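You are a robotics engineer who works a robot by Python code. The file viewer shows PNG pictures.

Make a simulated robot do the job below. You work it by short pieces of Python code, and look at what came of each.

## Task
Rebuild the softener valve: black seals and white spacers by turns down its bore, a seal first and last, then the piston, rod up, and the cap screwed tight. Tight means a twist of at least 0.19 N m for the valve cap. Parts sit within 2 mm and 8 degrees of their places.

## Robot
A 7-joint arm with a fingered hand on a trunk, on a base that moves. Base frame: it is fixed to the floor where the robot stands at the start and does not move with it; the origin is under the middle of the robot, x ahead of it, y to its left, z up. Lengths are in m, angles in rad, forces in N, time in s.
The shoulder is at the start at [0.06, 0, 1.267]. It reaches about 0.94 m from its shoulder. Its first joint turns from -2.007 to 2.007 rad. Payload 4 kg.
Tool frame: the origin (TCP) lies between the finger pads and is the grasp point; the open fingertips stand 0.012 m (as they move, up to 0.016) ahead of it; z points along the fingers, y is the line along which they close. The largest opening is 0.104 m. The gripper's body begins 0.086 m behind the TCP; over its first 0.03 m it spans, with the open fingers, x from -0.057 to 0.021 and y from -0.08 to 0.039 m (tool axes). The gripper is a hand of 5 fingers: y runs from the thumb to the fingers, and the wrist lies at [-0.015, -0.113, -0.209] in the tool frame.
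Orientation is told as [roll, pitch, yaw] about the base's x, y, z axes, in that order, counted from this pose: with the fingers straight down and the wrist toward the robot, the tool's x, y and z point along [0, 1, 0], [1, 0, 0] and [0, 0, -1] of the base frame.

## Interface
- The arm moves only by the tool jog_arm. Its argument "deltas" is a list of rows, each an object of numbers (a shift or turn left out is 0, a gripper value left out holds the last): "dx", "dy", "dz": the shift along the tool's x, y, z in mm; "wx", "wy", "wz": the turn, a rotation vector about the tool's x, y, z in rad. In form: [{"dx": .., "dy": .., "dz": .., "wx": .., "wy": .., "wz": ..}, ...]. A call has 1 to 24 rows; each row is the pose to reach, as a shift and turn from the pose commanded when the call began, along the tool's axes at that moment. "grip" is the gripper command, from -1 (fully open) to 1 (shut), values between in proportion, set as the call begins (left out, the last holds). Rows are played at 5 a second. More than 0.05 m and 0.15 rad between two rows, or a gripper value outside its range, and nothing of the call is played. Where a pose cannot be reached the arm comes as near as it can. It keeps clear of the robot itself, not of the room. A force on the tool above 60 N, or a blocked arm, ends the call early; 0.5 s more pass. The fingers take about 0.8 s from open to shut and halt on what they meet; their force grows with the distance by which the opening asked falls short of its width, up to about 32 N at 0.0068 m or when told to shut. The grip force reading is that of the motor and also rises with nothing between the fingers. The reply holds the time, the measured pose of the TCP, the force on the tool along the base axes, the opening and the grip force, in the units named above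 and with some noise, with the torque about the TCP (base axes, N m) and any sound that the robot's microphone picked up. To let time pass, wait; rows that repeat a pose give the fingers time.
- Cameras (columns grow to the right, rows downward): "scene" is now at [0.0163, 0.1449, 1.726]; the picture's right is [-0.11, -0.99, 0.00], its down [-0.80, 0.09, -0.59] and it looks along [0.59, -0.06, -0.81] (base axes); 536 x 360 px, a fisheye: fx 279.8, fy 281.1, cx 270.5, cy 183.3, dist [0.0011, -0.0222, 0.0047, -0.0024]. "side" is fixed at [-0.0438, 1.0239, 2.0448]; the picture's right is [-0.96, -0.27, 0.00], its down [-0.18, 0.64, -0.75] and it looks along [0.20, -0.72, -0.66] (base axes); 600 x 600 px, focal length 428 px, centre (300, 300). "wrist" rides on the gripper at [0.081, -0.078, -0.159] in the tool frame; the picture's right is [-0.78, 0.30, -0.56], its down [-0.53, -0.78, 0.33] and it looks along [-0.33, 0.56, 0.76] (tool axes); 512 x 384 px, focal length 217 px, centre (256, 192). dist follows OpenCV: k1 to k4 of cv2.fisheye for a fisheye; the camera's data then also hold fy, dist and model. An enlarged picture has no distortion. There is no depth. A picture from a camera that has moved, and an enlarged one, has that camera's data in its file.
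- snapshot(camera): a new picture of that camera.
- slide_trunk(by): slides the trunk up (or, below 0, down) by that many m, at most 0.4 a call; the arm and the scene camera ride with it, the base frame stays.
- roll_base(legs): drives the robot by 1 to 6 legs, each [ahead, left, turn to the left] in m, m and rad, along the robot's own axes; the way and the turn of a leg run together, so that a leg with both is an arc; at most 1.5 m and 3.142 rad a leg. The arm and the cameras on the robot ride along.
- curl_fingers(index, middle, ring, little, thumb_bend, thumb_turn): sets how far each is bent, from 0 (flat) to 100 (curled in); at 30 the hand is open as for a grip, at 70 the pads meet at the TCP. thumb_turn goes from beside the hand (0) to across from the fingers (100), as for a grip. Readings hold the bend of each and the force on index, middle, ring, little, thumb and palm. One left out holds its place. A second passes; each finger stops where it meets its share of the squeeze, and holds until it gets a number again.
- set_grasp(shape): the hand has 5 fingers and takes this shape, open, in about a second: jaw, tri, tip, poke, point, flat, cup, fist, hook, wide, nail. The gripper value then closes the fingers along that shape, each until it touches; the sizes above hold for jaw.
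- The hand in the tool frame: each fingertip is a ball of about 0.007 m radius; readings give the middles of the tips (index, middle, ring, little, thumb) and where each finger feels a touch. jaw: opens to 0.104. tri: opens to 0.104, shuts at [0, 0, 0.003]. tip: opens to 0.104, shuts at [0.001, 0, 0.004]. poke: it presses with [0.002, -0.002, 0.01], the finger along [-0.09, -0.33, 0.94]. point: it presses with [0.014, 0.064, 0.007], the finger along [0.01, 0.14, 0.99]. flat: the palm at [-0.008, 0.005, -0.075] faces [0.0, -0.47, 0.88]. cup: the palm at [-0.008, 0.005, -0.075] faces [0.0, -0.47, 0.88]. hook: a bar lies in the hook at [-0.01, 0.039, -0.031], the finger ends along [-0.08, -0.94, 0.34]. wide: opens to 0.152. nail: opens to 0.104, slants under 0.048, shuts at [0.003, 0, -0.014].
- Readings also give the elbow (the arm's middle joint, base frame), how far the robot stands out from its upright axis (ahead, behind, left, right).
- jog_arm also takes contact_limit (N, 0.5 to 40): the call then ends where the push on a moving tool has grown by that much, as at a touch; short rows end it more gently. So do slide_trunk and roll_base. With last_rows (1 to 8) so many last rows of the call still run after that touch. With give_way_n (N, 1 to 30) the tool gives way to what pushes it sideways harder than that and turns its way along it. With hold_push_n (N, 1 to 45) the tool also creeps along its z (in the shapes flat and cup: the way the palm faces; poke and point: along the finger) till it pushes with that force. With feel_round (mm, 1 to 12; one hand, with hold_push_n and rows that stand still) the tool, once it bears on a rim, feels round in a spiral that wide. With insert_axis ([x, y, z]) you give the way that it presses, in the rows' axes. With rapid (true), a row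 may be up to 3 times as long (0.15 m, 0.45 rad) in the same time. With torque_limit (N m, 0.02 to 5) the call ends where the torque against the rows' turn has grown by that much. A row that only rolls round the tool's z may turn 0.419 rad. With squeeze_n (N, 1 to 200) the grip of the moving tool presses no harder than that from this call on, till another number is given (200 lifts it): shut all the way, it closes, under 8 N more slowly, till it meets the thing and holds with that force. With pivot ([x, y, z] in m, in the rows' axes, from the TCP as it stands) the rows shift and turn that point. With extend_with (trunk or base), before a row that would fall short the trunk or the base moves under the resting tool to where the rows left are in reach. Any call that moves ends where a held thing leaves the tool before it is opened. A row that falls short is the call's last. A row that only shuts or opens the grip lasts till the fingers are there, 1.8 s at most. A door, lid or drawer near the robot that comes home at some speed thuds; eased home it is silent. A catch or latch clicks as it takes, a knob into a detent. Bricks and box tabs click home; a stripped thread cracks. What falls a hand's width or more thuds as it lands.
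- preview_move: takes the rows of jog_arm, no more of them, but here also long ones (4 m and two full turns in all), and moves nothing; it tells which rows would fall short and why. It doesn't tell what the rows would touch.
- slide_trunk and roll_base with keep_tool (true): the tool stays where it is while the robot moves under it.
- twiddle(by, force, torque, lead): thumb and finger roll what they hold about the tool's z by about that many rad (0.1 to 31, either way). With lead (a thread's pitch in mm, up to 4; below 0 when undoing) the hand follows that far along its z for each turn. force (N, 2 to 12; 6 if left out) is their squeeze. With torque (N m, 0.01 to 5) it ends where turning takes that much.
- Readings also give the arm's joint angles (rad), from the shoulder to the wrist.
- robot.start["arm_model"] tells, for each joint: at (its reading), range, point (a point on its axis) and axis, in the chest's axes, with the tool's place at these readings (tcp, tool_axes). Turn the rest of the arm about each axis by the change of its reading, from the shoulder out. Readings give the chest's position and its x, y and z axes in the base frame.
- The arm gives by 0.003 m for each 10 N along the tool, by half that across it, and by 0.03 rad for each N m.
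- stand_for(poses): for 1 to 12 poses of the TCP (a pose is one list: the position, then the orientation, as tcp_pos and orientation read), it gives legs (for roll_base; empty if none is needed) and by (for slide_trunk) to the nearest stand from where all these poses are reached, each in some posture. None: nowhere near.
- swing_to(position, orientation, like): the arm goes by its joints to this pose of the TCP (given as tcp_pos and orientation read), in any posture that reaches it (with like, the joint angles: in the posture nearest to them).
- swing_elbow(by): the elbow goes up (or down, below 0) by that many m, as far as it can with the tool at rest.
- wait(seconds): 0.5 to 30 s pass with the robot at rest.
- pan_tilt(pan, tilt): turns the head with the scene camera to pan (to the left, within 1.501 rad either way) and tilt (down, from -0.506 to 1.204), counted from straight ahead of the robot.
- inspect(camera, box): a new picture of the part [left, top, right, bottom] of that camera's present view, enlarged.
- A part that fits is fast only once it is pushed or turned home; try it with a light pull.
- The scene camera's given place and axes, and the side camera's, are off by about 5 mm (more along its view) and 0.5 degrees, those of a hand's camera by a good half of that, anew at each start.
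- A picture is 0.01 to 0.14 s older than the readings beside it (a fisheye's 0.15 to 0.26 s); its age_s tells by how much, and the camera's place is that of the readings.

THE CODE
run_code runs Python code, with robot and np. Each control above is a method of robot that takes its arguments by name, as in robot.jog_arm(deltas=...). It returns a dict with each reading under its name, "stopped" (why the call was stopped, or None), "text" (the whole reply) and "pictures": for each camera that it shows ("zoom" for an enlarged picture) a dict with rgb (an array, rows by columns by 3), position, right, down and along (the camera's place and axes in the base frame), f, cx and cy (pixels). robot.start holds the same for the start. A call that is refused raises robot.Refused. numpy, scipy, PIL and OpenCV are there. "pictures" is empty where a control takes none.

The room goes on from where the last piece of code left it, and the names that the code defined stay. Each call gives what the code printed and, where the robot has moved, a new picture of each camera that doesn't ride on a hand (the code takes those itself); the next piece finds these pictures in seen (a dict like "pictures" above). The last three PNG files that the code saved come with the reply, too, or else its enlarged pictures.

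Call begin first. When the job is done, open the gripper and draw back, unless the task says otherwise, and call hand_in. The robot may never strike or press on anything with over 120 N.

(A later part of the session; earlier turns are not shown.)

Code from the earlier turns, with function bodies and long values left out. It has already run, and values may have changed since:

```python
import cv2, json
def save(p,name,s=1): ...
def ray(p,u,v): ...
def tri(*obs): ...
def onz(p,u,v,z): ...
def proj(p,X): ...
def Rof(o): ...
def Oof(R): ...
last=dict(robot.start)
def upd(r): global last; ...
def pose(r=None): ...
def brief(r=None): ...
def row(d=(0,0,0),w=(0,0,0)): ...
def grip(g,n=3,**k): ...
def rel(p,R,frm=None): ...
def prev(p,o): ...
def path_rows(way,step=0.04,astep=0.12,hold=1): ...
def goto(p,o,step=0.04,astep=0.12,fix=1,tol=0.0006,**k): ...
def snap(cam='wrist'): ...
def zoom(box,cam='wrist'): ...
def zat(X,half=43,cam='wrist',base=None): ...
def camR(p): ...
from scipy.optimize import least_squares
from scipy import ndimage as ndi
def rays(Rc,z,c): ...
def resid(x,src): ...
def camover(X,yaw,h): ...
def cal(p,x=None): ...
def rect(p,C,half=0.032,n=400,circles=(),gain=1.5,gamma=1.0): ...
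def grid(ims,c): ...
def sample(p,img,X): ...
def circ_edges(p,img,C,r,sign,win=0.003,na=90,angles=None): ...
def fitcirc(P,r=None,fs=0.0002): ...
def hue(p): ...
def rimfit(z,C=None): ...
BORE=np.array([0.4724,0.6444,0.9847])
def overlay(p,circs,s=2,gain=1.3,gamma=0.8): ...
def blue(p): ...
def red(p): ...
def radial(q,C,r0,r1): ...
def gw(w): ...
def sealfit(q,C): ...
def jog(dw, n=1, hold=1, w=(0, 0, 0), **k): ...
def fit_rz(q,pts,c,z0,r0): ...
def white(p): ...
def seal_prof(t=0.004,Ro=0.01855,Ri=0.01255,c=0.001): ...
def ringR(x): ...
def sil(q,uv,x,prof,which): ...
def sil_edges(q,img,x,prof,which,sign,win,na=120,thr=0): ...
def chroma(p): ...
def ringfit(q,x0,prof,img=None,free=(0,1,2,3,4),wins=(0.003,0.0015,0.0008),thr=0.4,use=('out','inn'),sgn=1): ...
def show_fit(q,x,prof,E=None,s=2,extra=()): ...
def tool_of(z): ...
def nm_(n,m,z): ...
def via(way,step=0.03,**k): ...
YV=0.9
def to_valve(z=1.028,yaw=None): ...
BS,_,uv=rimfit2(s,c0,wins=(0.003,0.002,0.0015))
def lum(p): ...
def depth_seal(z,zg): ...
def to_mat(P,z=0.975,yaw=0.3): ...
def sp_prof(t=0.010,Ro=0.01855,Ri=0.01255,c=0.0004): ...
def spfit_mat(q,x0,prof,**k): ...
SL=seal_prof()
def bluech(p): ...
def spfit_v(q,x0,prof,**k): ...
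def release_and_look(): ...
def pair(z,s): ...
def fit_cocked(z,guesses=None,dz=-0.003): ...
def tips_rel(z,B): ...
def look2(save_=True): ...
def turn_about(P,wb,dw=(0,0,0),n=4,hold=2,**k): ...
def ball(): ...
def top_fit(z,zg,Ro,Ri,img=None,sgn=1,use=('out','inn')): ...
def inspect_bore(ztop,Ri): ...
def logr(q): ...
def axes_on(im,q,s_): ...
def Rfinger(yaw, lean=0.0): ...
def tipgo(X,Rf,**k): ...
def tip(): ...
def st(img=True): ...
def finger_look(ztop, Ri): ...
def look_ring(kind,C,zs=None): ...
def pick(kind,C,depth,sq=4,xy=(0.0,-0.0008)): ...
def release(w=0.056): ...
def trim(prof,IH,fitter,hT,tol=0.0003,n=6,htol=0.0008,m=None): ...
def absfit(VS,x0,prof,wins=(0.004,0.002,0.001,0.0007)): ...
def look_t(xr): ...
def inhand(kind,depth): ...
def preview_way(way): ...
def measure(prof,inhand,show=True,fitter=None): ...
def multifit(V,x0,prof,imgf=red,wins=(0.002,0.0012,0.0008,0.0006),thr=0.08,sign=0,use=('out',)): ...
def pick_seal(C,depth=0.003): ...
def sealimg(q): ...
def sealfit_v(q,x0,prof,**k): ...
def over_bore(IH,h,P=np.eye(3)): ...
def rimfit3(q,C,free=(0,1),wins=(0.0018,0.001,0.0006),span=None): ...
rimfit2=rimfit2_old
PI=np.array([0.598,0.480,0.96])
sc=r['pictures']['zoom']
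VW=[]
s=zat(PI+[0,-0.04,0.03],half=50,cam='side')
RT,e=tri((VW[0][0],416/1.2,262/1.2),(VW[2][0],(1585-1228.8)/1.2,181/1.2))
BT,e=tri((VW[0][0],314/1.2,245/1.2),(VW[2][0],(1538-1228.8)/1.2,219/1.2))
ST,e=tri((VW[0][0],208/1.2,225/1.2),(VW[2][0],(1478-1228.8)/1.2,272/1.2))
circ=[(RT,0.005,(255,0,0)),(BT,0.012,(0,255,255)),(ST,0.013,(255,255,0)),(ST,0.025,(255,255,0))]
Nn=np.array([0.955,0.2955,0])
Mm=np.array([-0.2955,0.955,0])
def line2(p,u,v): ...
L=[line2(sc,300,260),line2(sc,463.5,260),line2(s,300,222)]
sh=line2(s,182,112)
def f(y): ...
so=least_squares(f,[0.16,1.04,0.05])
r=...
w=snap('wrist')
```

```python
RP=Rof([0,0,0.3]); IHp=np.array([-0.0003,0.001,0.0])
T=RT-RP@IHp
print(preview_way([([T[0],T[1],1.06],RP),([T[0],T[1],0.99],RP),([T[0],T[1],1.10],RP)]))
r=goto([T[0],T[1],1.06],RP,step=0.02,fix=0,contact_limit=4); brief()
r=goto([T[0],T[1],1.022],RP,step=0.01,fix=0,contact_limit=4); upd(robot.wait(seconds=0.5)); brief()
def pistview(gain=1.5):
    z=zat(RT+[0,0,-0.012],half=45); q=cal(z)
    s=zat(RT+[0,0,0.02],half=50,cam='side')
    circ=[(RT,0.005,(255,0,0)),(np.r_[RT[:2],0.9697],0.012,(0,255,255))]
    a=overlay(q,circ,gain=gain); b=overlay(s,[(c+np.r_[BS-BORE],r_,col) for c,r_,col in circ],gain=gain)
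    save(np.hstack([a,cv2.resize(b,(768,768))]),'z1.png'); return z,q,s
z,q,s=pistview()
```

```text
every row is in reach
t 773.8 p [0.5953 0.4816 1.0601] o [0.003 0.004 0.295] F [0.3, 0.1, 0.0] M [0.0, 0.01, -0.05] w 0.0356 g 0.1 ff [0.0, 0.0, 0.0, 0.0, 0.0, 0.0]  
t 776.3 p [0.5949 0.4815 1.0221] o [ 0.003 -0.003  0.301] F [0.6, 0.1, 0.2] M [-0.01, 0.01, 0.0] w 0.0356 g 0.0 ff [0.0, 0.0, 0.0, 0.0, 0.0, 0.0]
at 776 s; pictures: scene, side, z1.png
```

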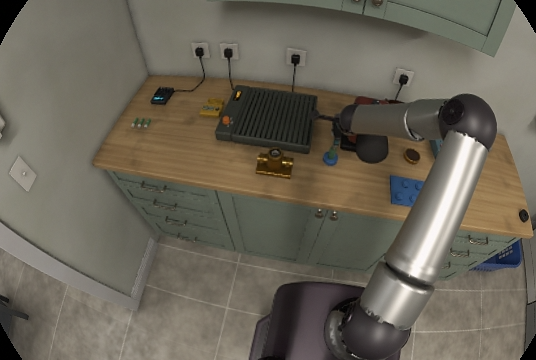

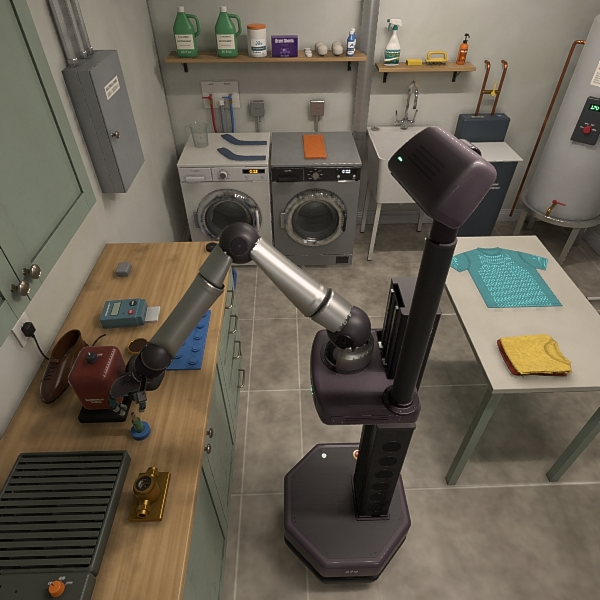

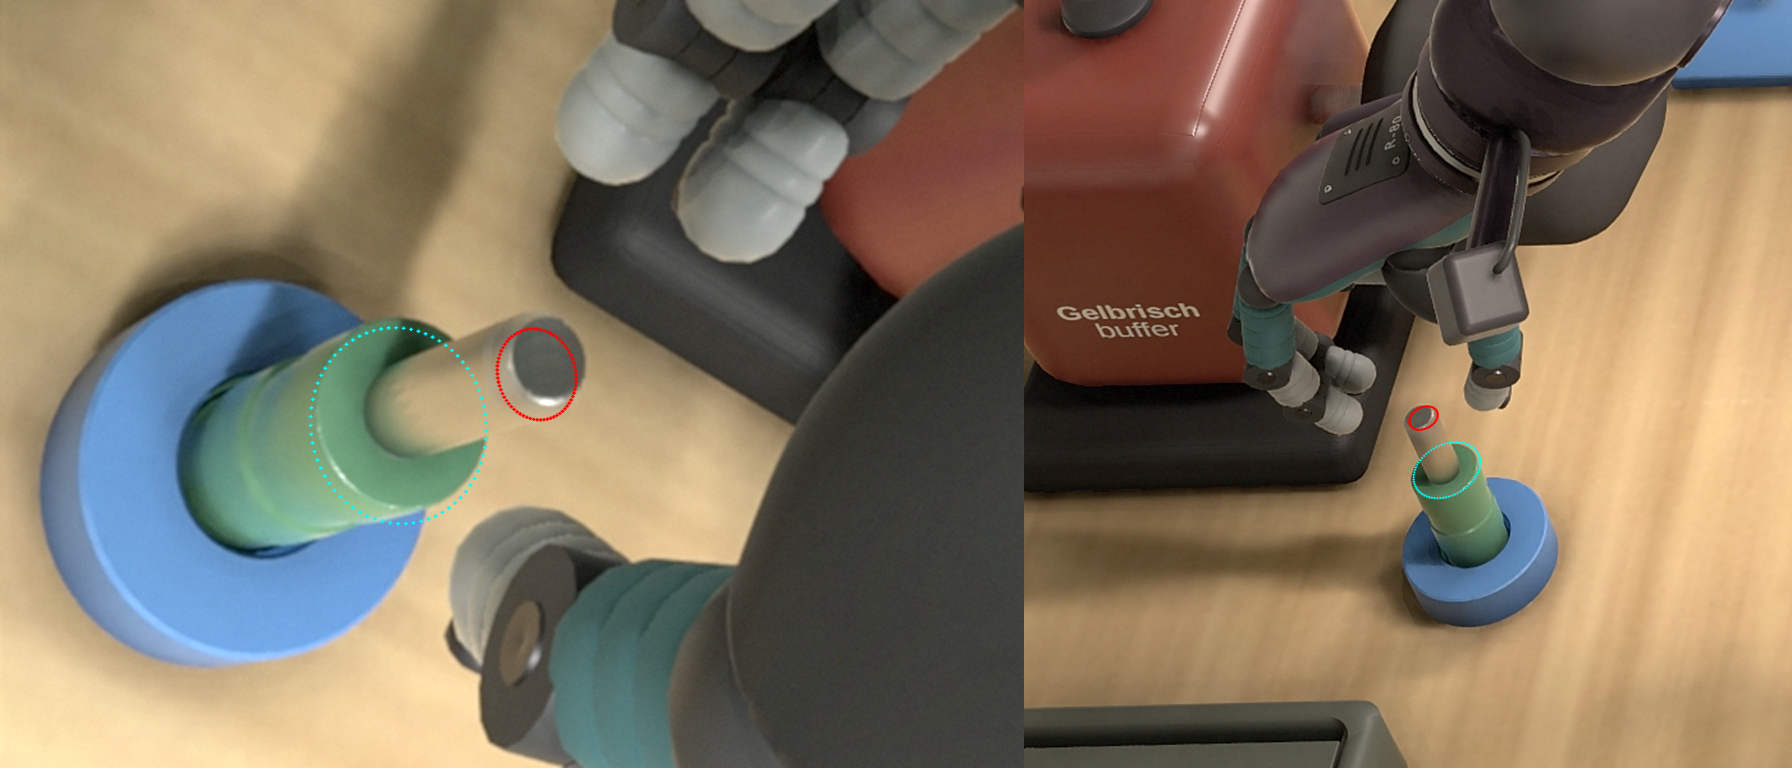

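```python
X=onz(q,543/2,369/2,RT[2]); print(X)
RT2=0.3*RT+0.7*np.array(X)
T=RT2-RP@IHp
r=goto([T[0],T[1],0.9935],RP,step=0.006,fix=0,contact_limit=2.5); upd(robot.wait(seconds=0.5)); brief()
RT=RT2
z,q,s=pistview()
```

```text
[0.5968 0.4809 1.0037]
t 778.4 p [0.5968 0.4799 0.9935] o [ 0.003 -0.003  0.301] F [0.8, -0.6, 0.7] M [0.0, 0.02, -0.01] w 0.0356 g 0.0 ff [0.0, 0.0, 0.1, 0.1, 0.0, 0.1]
at 778 s; pictures: scene, side, z1.png
```

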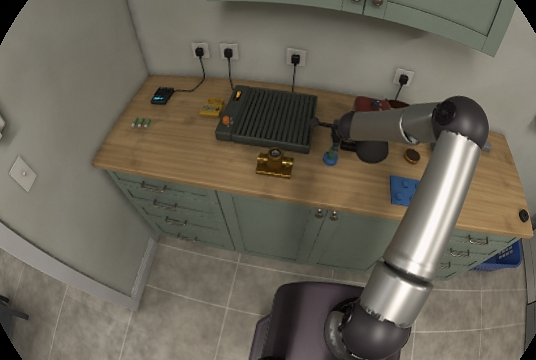

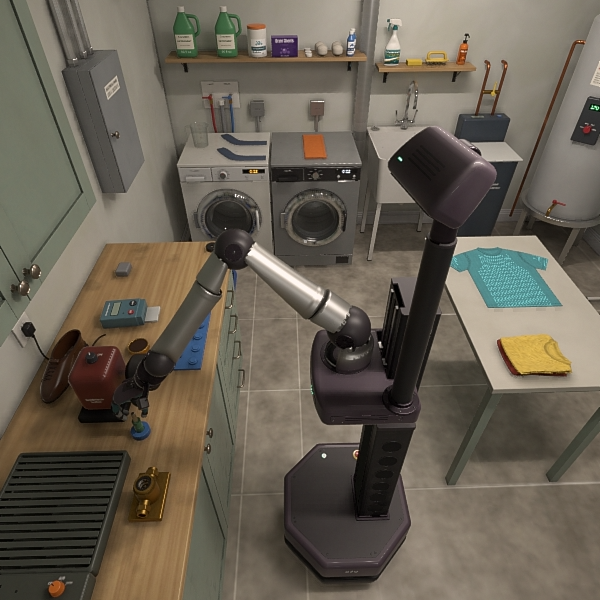

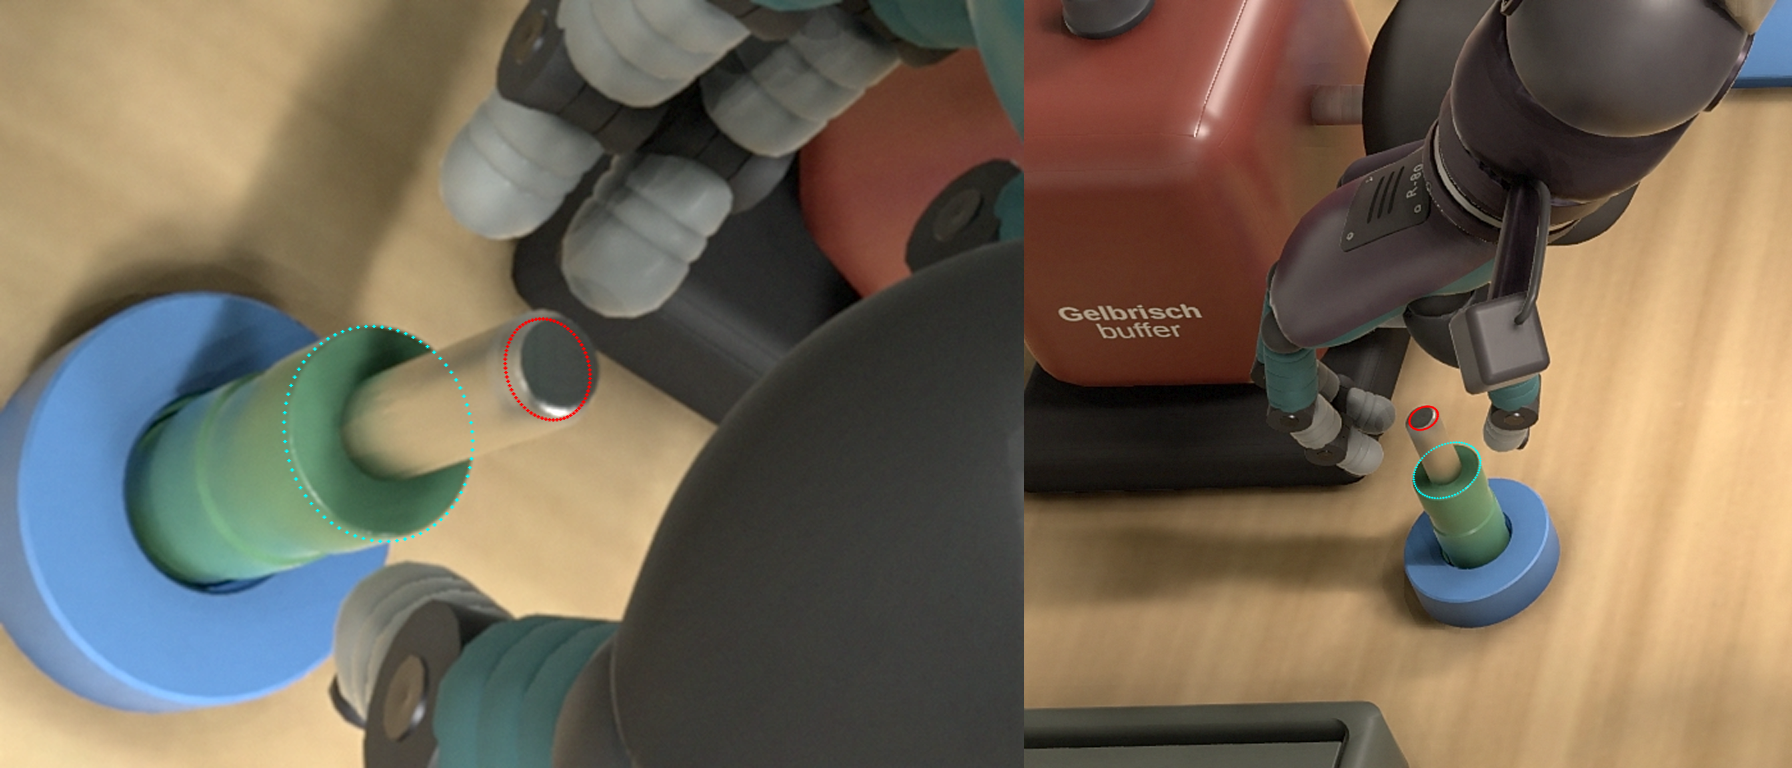

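```python
X=onz(q,553/2,367/2,RT[2]); p,R=tool_of(z); it=R.T@(X-p); print(it*1000)
d=R@np.r_[it[:2]-IHp[:2],0]
if np.linalg.norm(d)>0.0007: jog(d*0.8,hold=3)
brief()
r=grip(1,n=8,squeeze_n=6); brief(); print(r['fingertips'],r['touch'])
z,q,s=pistview()
```

```text
[ 0.4963  0.974  -9.9047]
t 779.3 p [0.5965 0.4806 0.9935] o [ 0.003 -0.003  0.301] F [1.0, 0.0, 0.2] M [0.0, 0.02, 0.02] w 0.0356 g 0.1 ff [0.0, 0.0, 0.0, 0.1, 0.0, 0.0]  
t 782.6 p [0.5966 0.4806 0.9934] o [ 0.003 -0.003  0.301] F [0.2, -0.2, -0.1] M [0.01, -0.01, 0.03] w 0.0045 g 5.9 ff [3.0, 3.7, 0.1, 0.0, 5.1, 0.1]  
[[0.0092, 0.0048, 0.0041], [-0.0078, 0.0077, 0.0044], [-0.0254, -0.0046, -0.0659], [-0.037, -0.0061, -0.0702], [0.0014, -0.0132, 0.0034]] [[0.005, 0.0021, 0.0042], [-0.0047, 0.0035, 0.004], None, None, [-0.0003, -0.0073, 0.0022]]
at 783 s; pictures: scene, side, z1.png
```

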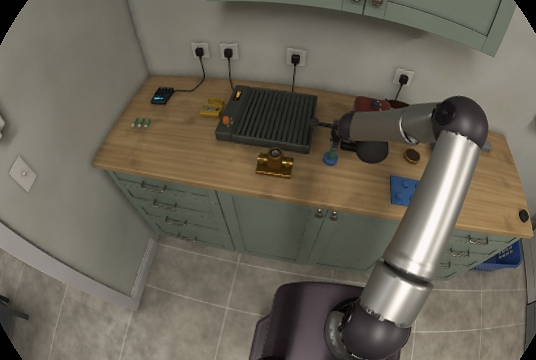

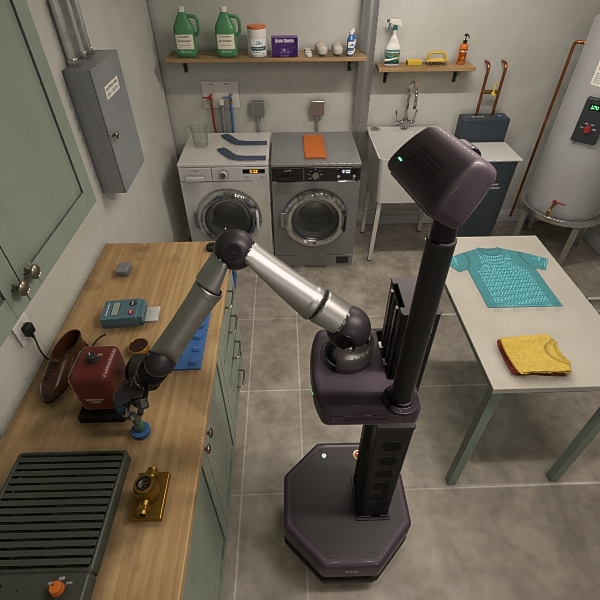

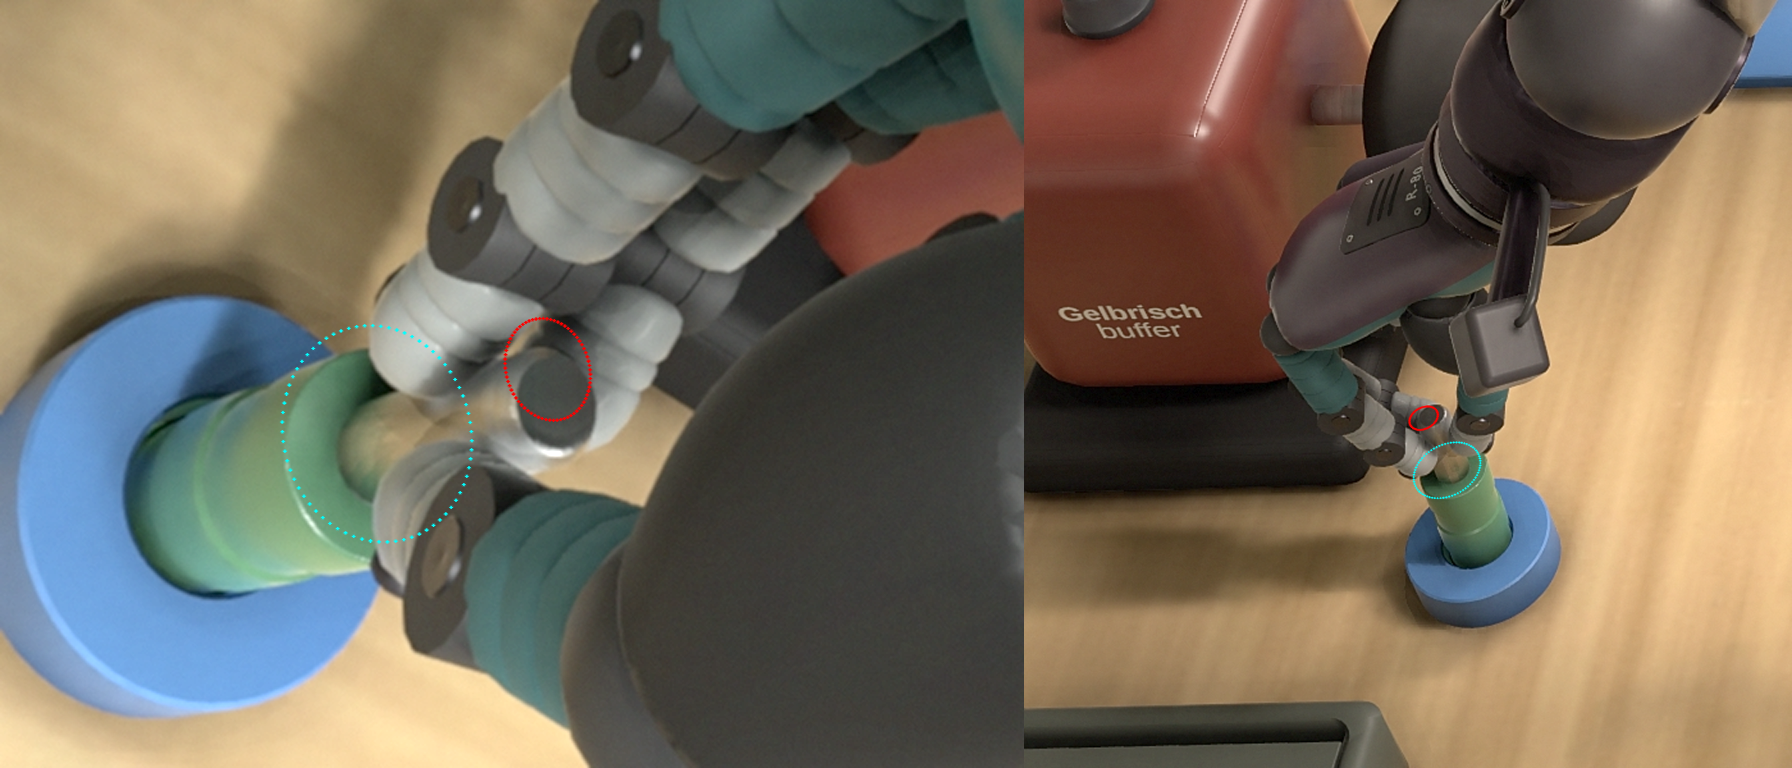

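```python
X2=onz(q,555/2,402/2,RT[2]); p,R=tool_of(z); it2=R.T@(X2-p); print(it2*1000)
r=jog(R@np.array([0,0.0024,0]),n=3,hold=2); brief()
r=grip(gw(0.022),n=5); brief()
upd(robot.wait(seconds=1.0))
z,q,s=pistview()
```

```text
[ -0.6646  -2.635  -10.9784]
t 783.7 p [0.5984 0.4808 0.9933] o [ 0.003 -0.003  0.301] F [-0.8, 0.4, -0.8] M [-0.02, -0.02, 0.0] w 0.0045 g 6.0 ff [2.7, 3.7, 0.0, 0.0, 5.0, 0.0]  
t 785.7 p [0.5983 0.4808 0.9936] o [ 0.003 -0.003  0.301] F [-0.1, 0.6, -0.4] M [-0.01, -0.02, 0.0] w 0.0238 g 0.0 ff [0.0, 0.1, 0.0, 0.0, 0.0, 0.1]
at 787 s; pictures: scene, side, z1.png
```

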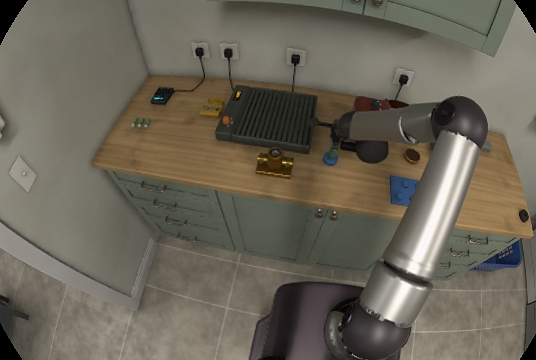

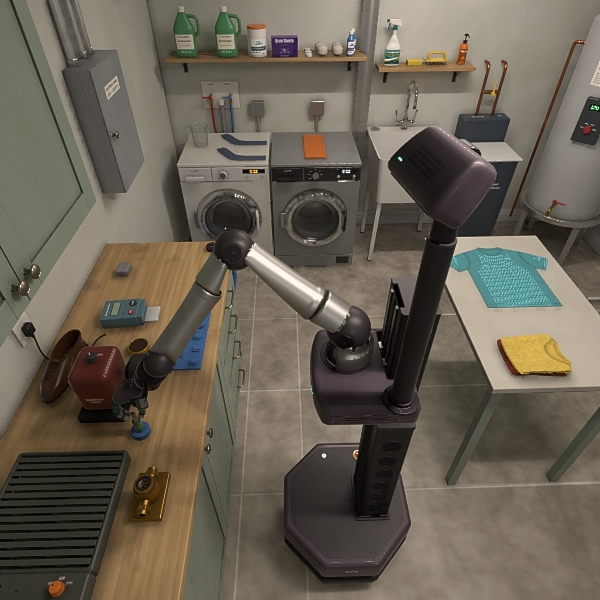

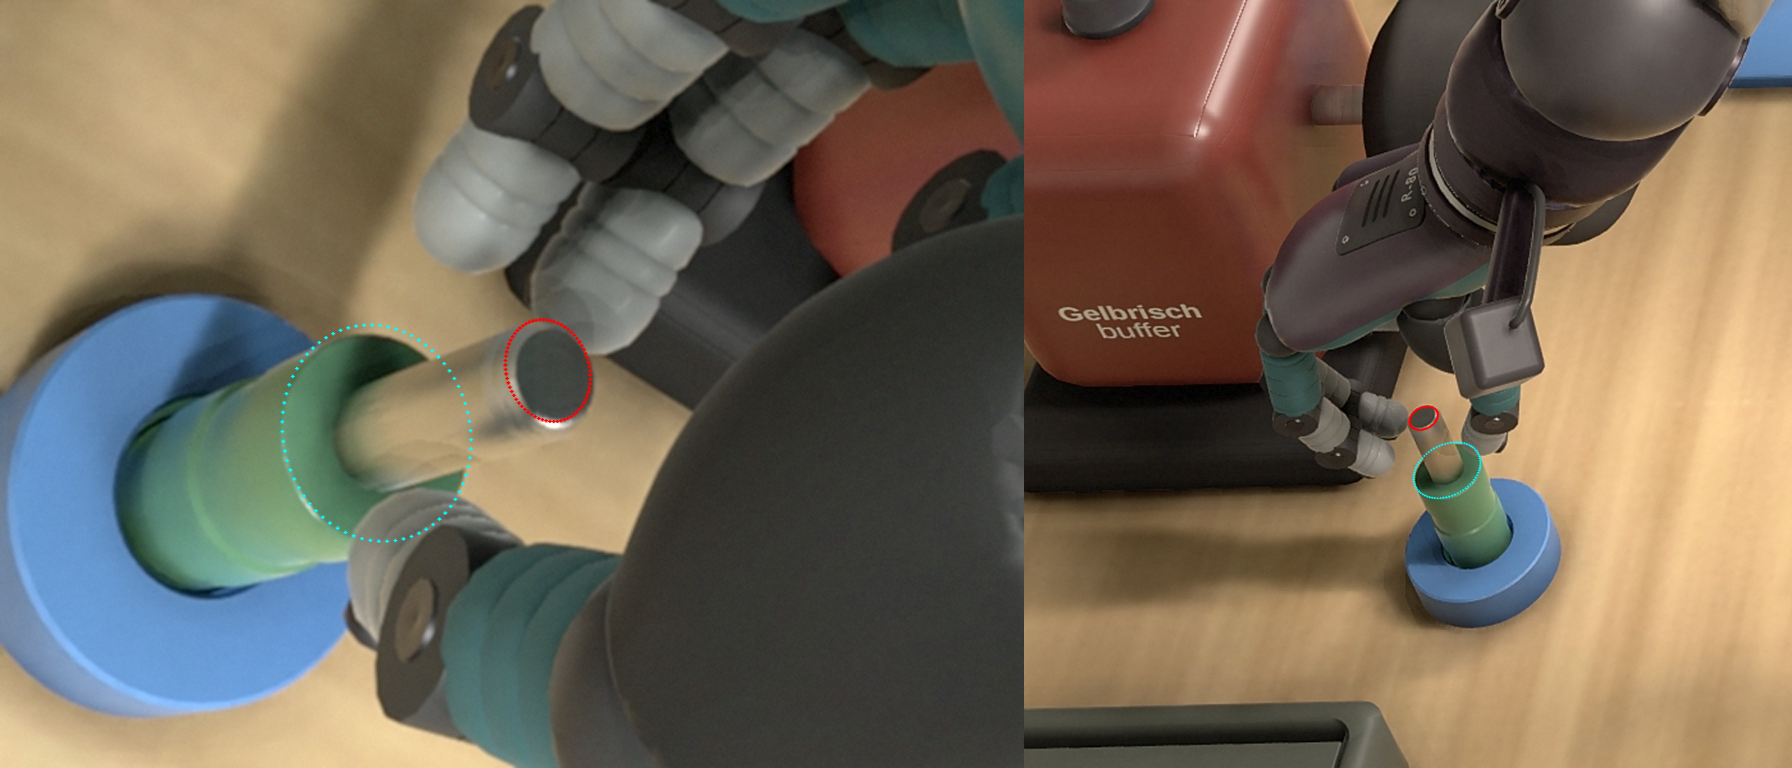

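```python
X=onz(q,555/2,376/2,RT[2]); p,R=tool_of(z); it=R.T@(X-p); print(it*1000)
r=grip(1,n=8,squeeze_n=6); brief(); print(r['fingertips'],r['touch'])
r=grip(1,n=5,squeeze_n=10); brief(); print(r['fingertips'],r['touch'])
z,q,s=pistview()
```

```text
[ -1.2525  -0.7926 -10.6915]
t 789.6 p [0.5984 0.4808 0.9933] o [ 0.003 -0.003  0.301] F [0.7, 0.1, -0.3] M [0.01, -0.02, -0.01] w 0.0065 g 5.8 ff [1.7, 3.4, 0.0, 0.0, 4.3, 0.1]  
[[0.0081, 0.0063, 0.0027], [-0.0097, 0.0082, 0.0034], [-0.0252, -0.0053, -0.0648], [-0.0366, -0.0061, -0.07], [0.0003, -0.0121, 0.0023]] [[0.0038, 0.0028, 0.0037], [-0.0057, 0.0046, 0.0031], None, None, [0.0002, -0.0056, 0.0027]]
t 790.7 p [0.5984 0.4807 0.9936] o [ 0.003 -0.003  0.301] F [-0.2, -0.4, -0.2] M [-0.01, -0.05, 0.01] w 0.0035 g 10.5 ff [3.6, 7.7, 0.0, 0.0, 8.7, 0.1]  
[[0.0078, 0.0049, 0.0028], [-0.008, 0.0086, 0.0039], [-0.0249, -0.0045, -0.0663], [-0.0374, -0.0049, -0.0708], [-0.0002, -0.01, 0.0033]] [[0.0041, 0.0027, 0.0026], [-0.0062, 0.0046, 0.0053], None, None, [-0.0001, -0.0052, 0.0031]]
at 791 s; pictures: scene, side, z1.png
```

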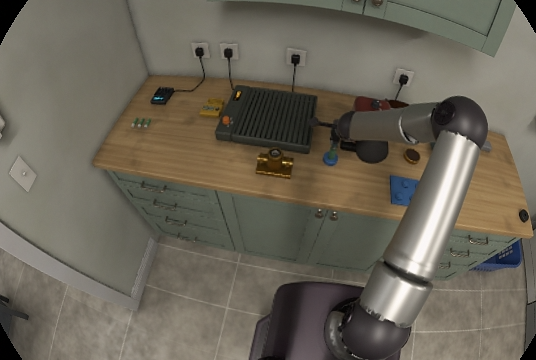

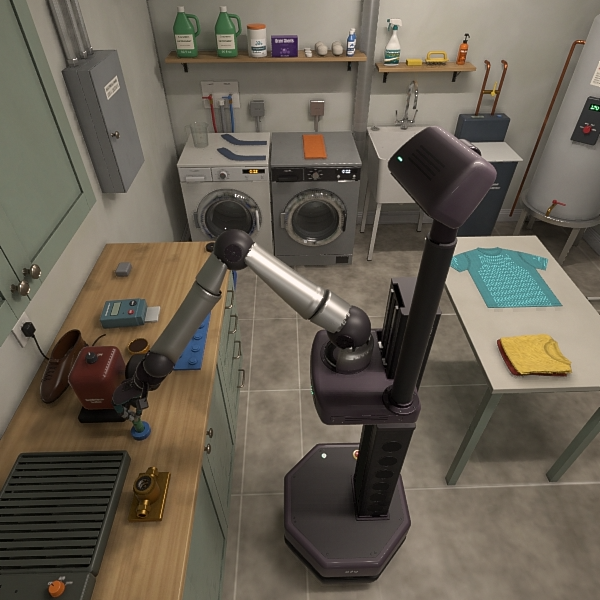

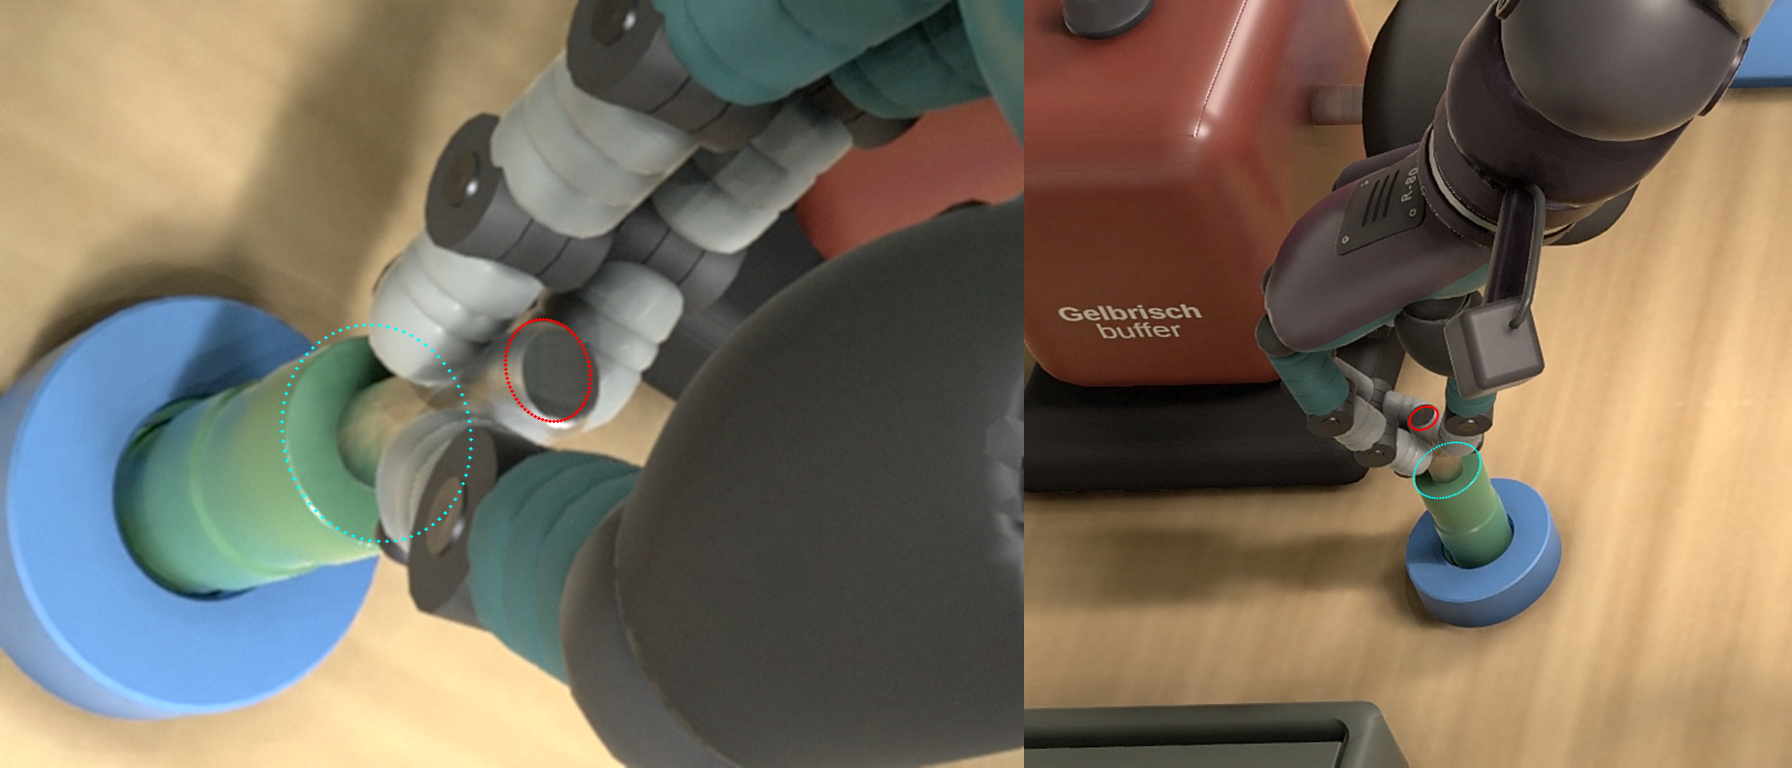

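```python
upd(robot.wait(seconds=1.0)); F0=last['mean force']; print(F0)
r=jog([0,0,0.03],n=10,hold=3,contact_limit=5); brief(); print(r['stopped'],last.get('mean force'))
z,q,s=pistview()
```

```text
[0.13, -0.12, 0.08]
t 794.5 p [0.5979 0.4802 1.0233] o [ 0.003 -0.003  0.301] F [-0.5, 0.6, -2.3] M [-0.05, 0.04, 0.02] w 0.0036 g 9.5 ff [2.1, 7.6, 0.1, 0.0, 8.2, 0.2]  
None [-0.19, -0.41, -0.93]
at 795 s; pictures: scene, side, z1.png
```

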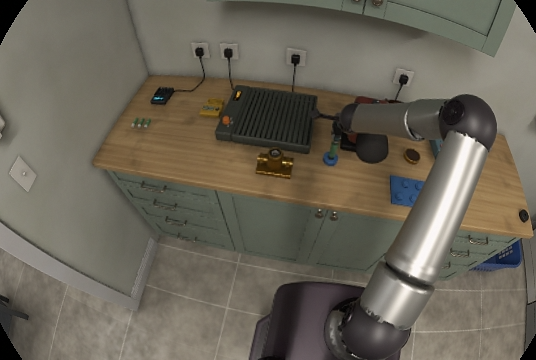

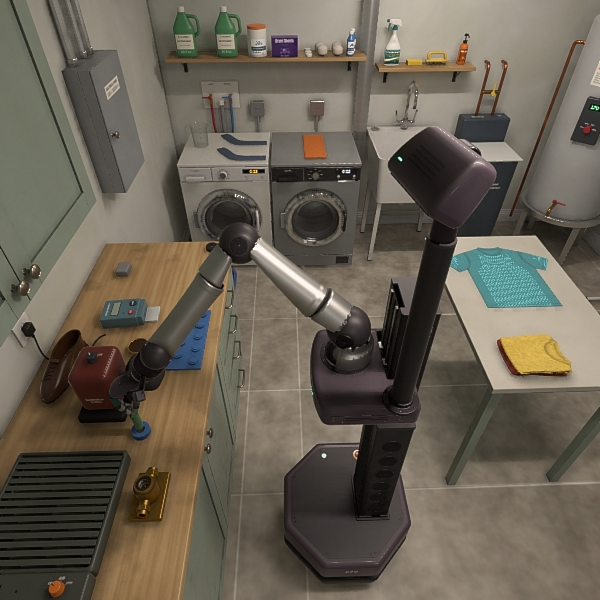

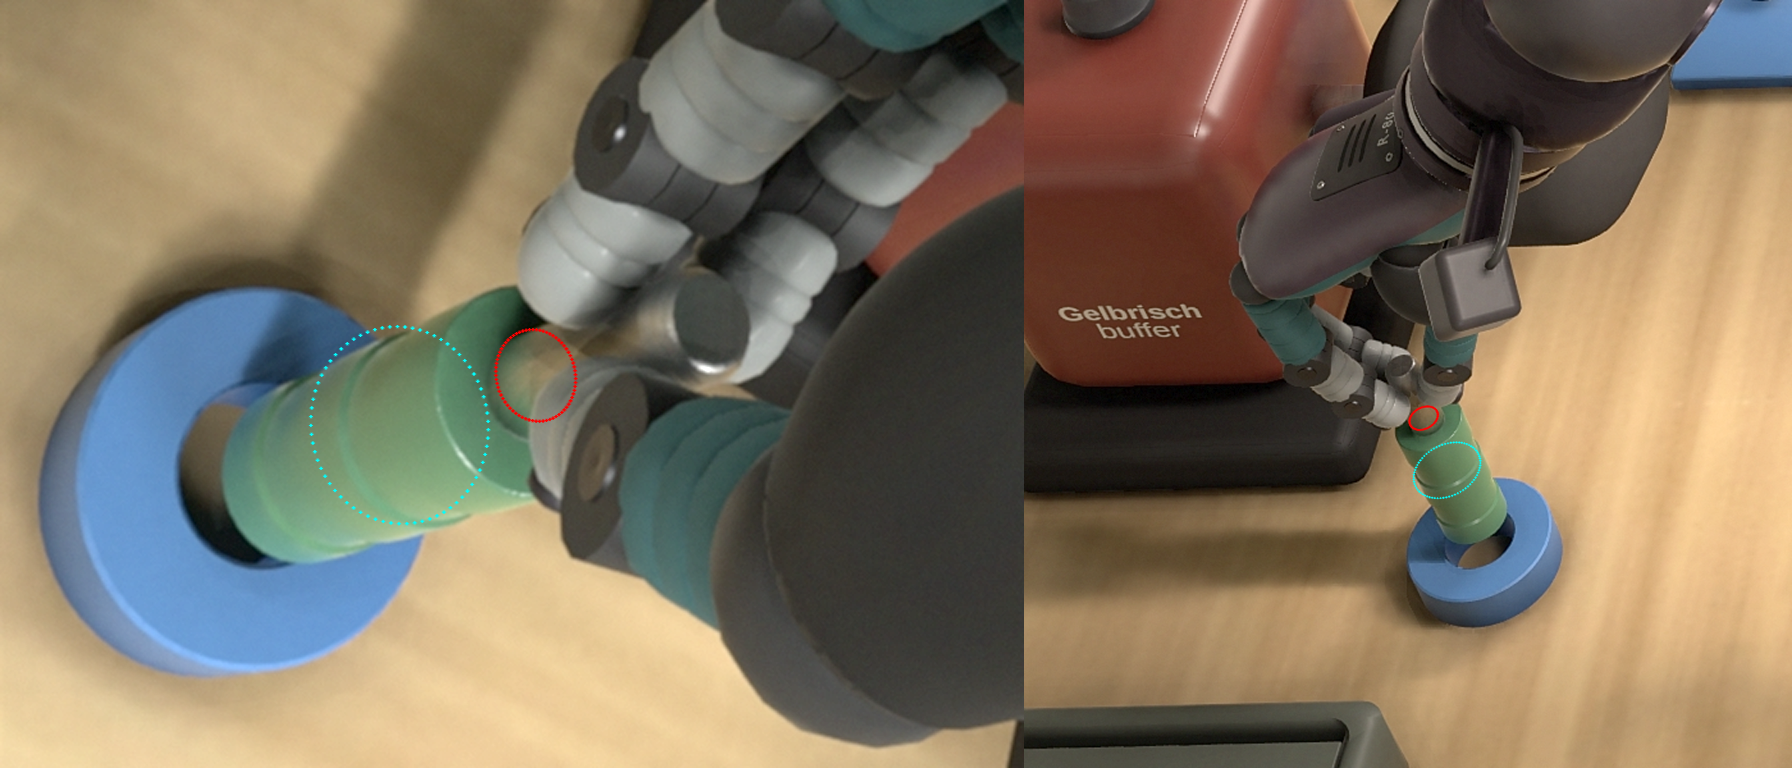

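```python
RV=Rof([0,0,YV]); IHp=np.array([-0.001,-0.0005,0.0885])
T=BORE-RV@IHp+[0,0,0.025]
way=[(nm_(0.70,0.30,1.05),RP),(nm_(0.64,0.34,1.10),Rof([0,0,0.5])),([T[0],T[1],1.10],RV),(T,RV)]
print(preview_way(way))
r=via(way,step=0.015); upd(robot.wait(seconds=1.0)); brief(); print(last['mean force'],last['fingertips'],last['touch'])
print(SL)
z=zat(BORE+[0,0,0.045],half=60); q=cal(z); s=zat(BORE+[0,0,0.045],half=50,cam='side')
save(np.hstack([overlay(q,[]),cv2.resize(overlay(s,[]),(768,768))]),'z1.png')
```

```text
every row is in reach
t 800.0 p [0.472  0.6481 1.0996] o [-0.001  0.004  0.898] F [0.6, 0.4, -1.3] M [-0.01, 0.0, 0.02] w 0.0052 g 10.1 ff [2.2, 8.5, 0.0, 0.0, 8.5, 0.0]  
[-0.3, 0.25, -1.68] [[0.0076, 0.004, 0.0029], [-0.0108, 0.0077, 0.003], [-0.0249, -0.0045, -0.0663], [-0.0374, -0.0049, -0.0708], [-0.0015, -0.0118, 0.0019]] [[0.0027, 0.0021, 0.0021], [-0.0066, 0.0057, 0.0044], None, None, [-0.0021, -0.0042, 0.0014]]
{'out': [(0.01755, 0.002), (0.01855, 0.001), (0.01855, -0.001), (0.01755, -0.002)], 'inn': [(0.01355, 0.002), (0.01255, 0.001), (0.01255, -0.001), (0.01355, -0.002)]}
at 800 s; pictures: scene, side, z1.png
```

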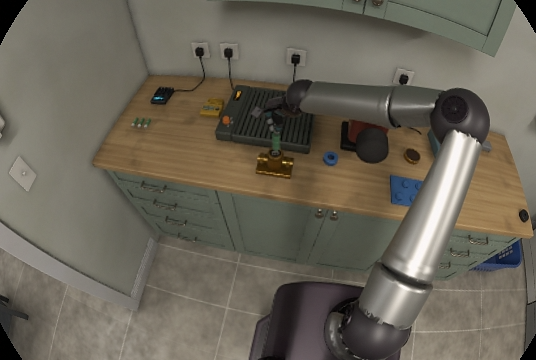

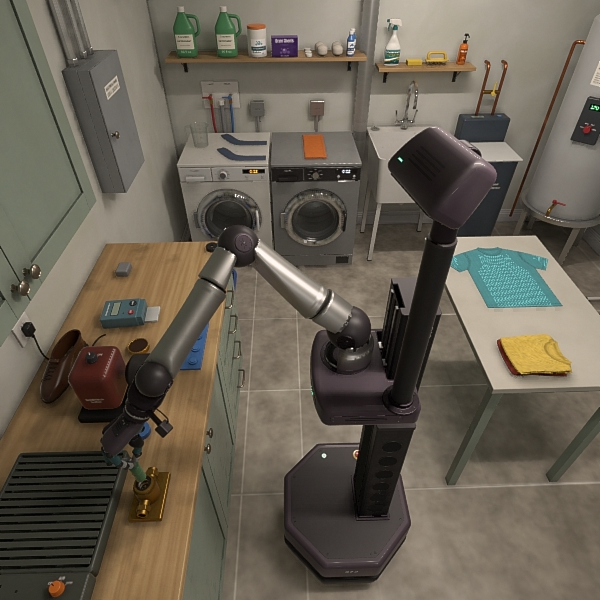

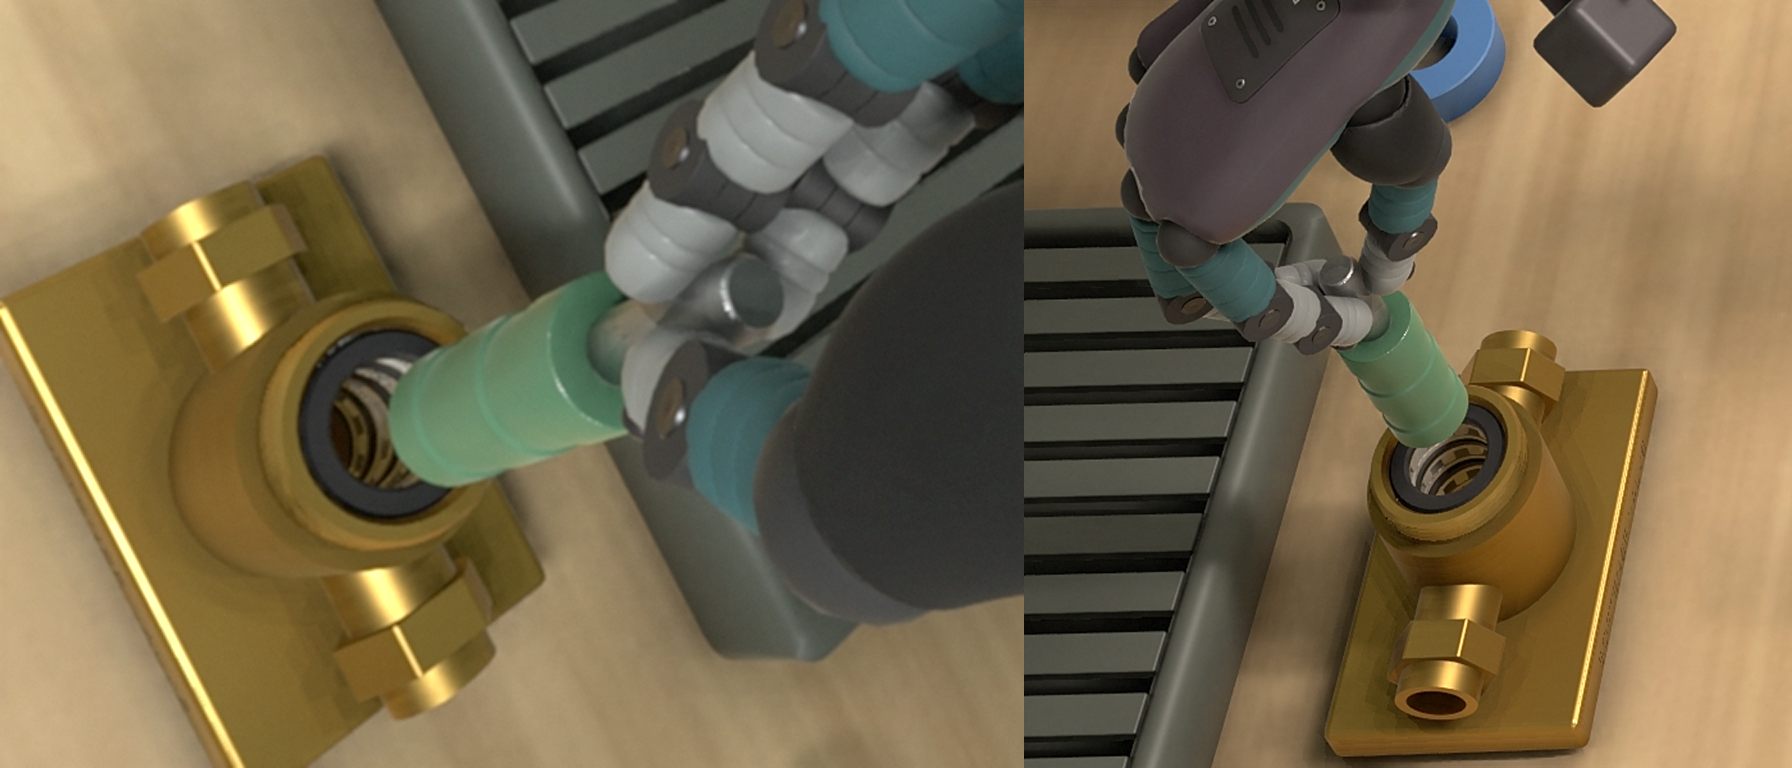

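```python
def green(q):
    a=ndi.gaussian_filter(q['rgb'].astype(float),(0.7,0.7,0)); return (a[...,1]-a[...,0])/(a[...,1]+a[...,0]+10), a
def axis_dist(q,uv,P,u):
    d=rays(camR(q),q,uv); d=d/np.linalg.norm(d,axis=1)[:,None]; n=np.cross(d,u); n/=np.linalg.norm(n,axis=1)[:,None]
    return n@(q['position']-P)
def pist_edges(q,P,u,h0,h1,win,r=0.012):
    g,a=green(q); img=a[...,1]-a[...,0]; v=P-q['position']; e=np.cross(v,u); e/=np.linalg.norm(e)
    hs=np.arange(h0,h1,0.001); rs=np.arange(r-win,r+win,0.00005); out=[]
    for sg in (1,-1):
        X=P+hs[:,None,None]*u+sg*rs[None,:,None]*e
        G=-ndi.gaussian_filter1d(sample(q,img,X),3,axis=1,order=1); j=G.argmax(1); i=np.arange(len(hs))
        ok=(j>2)&(j<len(rs)-3)&(G[i,j]>0.3)
        out.append(proj(q,X[i,j][ok]))
    return out
def pist_fit(views,x0,h0=0.006,h1=0.056):
    # views: (picture, rim centre in that picture's coordinates); x: foot offset x,y (m), lean x,y; zf: foot height over rim
    x=np.array(x0[:4],float); zf=x0[4]
    for win in (0.005,0.002,0.001):
        u=np.r_[x[2:4],1]; u/=np.linalg.norm(u)
        E=[pist_edges(q,B+np.r_[x[:2],zf],u,max(h0,0.004-zf),h1,win) for q,B in views]
        def f(y):
            u=np.r_[y[2:4],1]; u/=np.linalg.norm(u); o=[]
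            for k,((q,B),e) in enumerate(zip(views,E)):
                for uv in e:
                    if len(uv): o.append(np.abs(axis_dist(q,uv,B+np.r_[y[:2],zf],u))-y[4+k])
            return np.concatenate(o)*1000
        so=least_squares(f,np.r_[x,[0.012]*len(views)],loss='cauchy',f_scale=0.15,x_scale=[.001,.001,.02,.02]+[.001]*len(views)); x=so.x[:4]
    return x,so.x[4:],dict(n=len(so.fun),inl=int((np.abs(so.fun)<0.2).sum())),E
r=robot.inspect(camera='scene',box=[245,110,305,170]); sc=r['pictures']['zoom']; sc['cam']='scene'
Bw,ib,_=rimfit3(q,BORE); print(Bw,ib); Bw2,ib,_=rimfit2(q,BORE,span=0.003); print(Bw2,ib)
Bs,ib,_=rimfit2(s,BS,span=0.001); print(Bs,ib,BS)
save(np.hstack([rect(q,BORE,half=0.035,n=600,circles=[0.02017,0.02285]),rect(s,BS,half=0.035,n=600,circles=[0.02017,0.02285]),rect(sc,BORE,half=0.035,n=600,circles=[0.02017,0.02285])]),'z1.png')
```

```text
[0.4738 0.6454 0.9847] {'n': 101, 'inl': 50, 'med': 0.152, 'b': [-0.042, 0.209]}
[0.4729 0.6451 0.9847] {'n': 240, 'inl': 189, 'med': 0.063, 'b': [0.003, -0.043]}
[0.471  0.6451 0.9847] {'n': 225, 'inl': 157, 'med': 0.099, 'b': [-0.05, 0.065]} [0.4712 0.6451 0.9847]
at 800 s; pictures: z1.png
```

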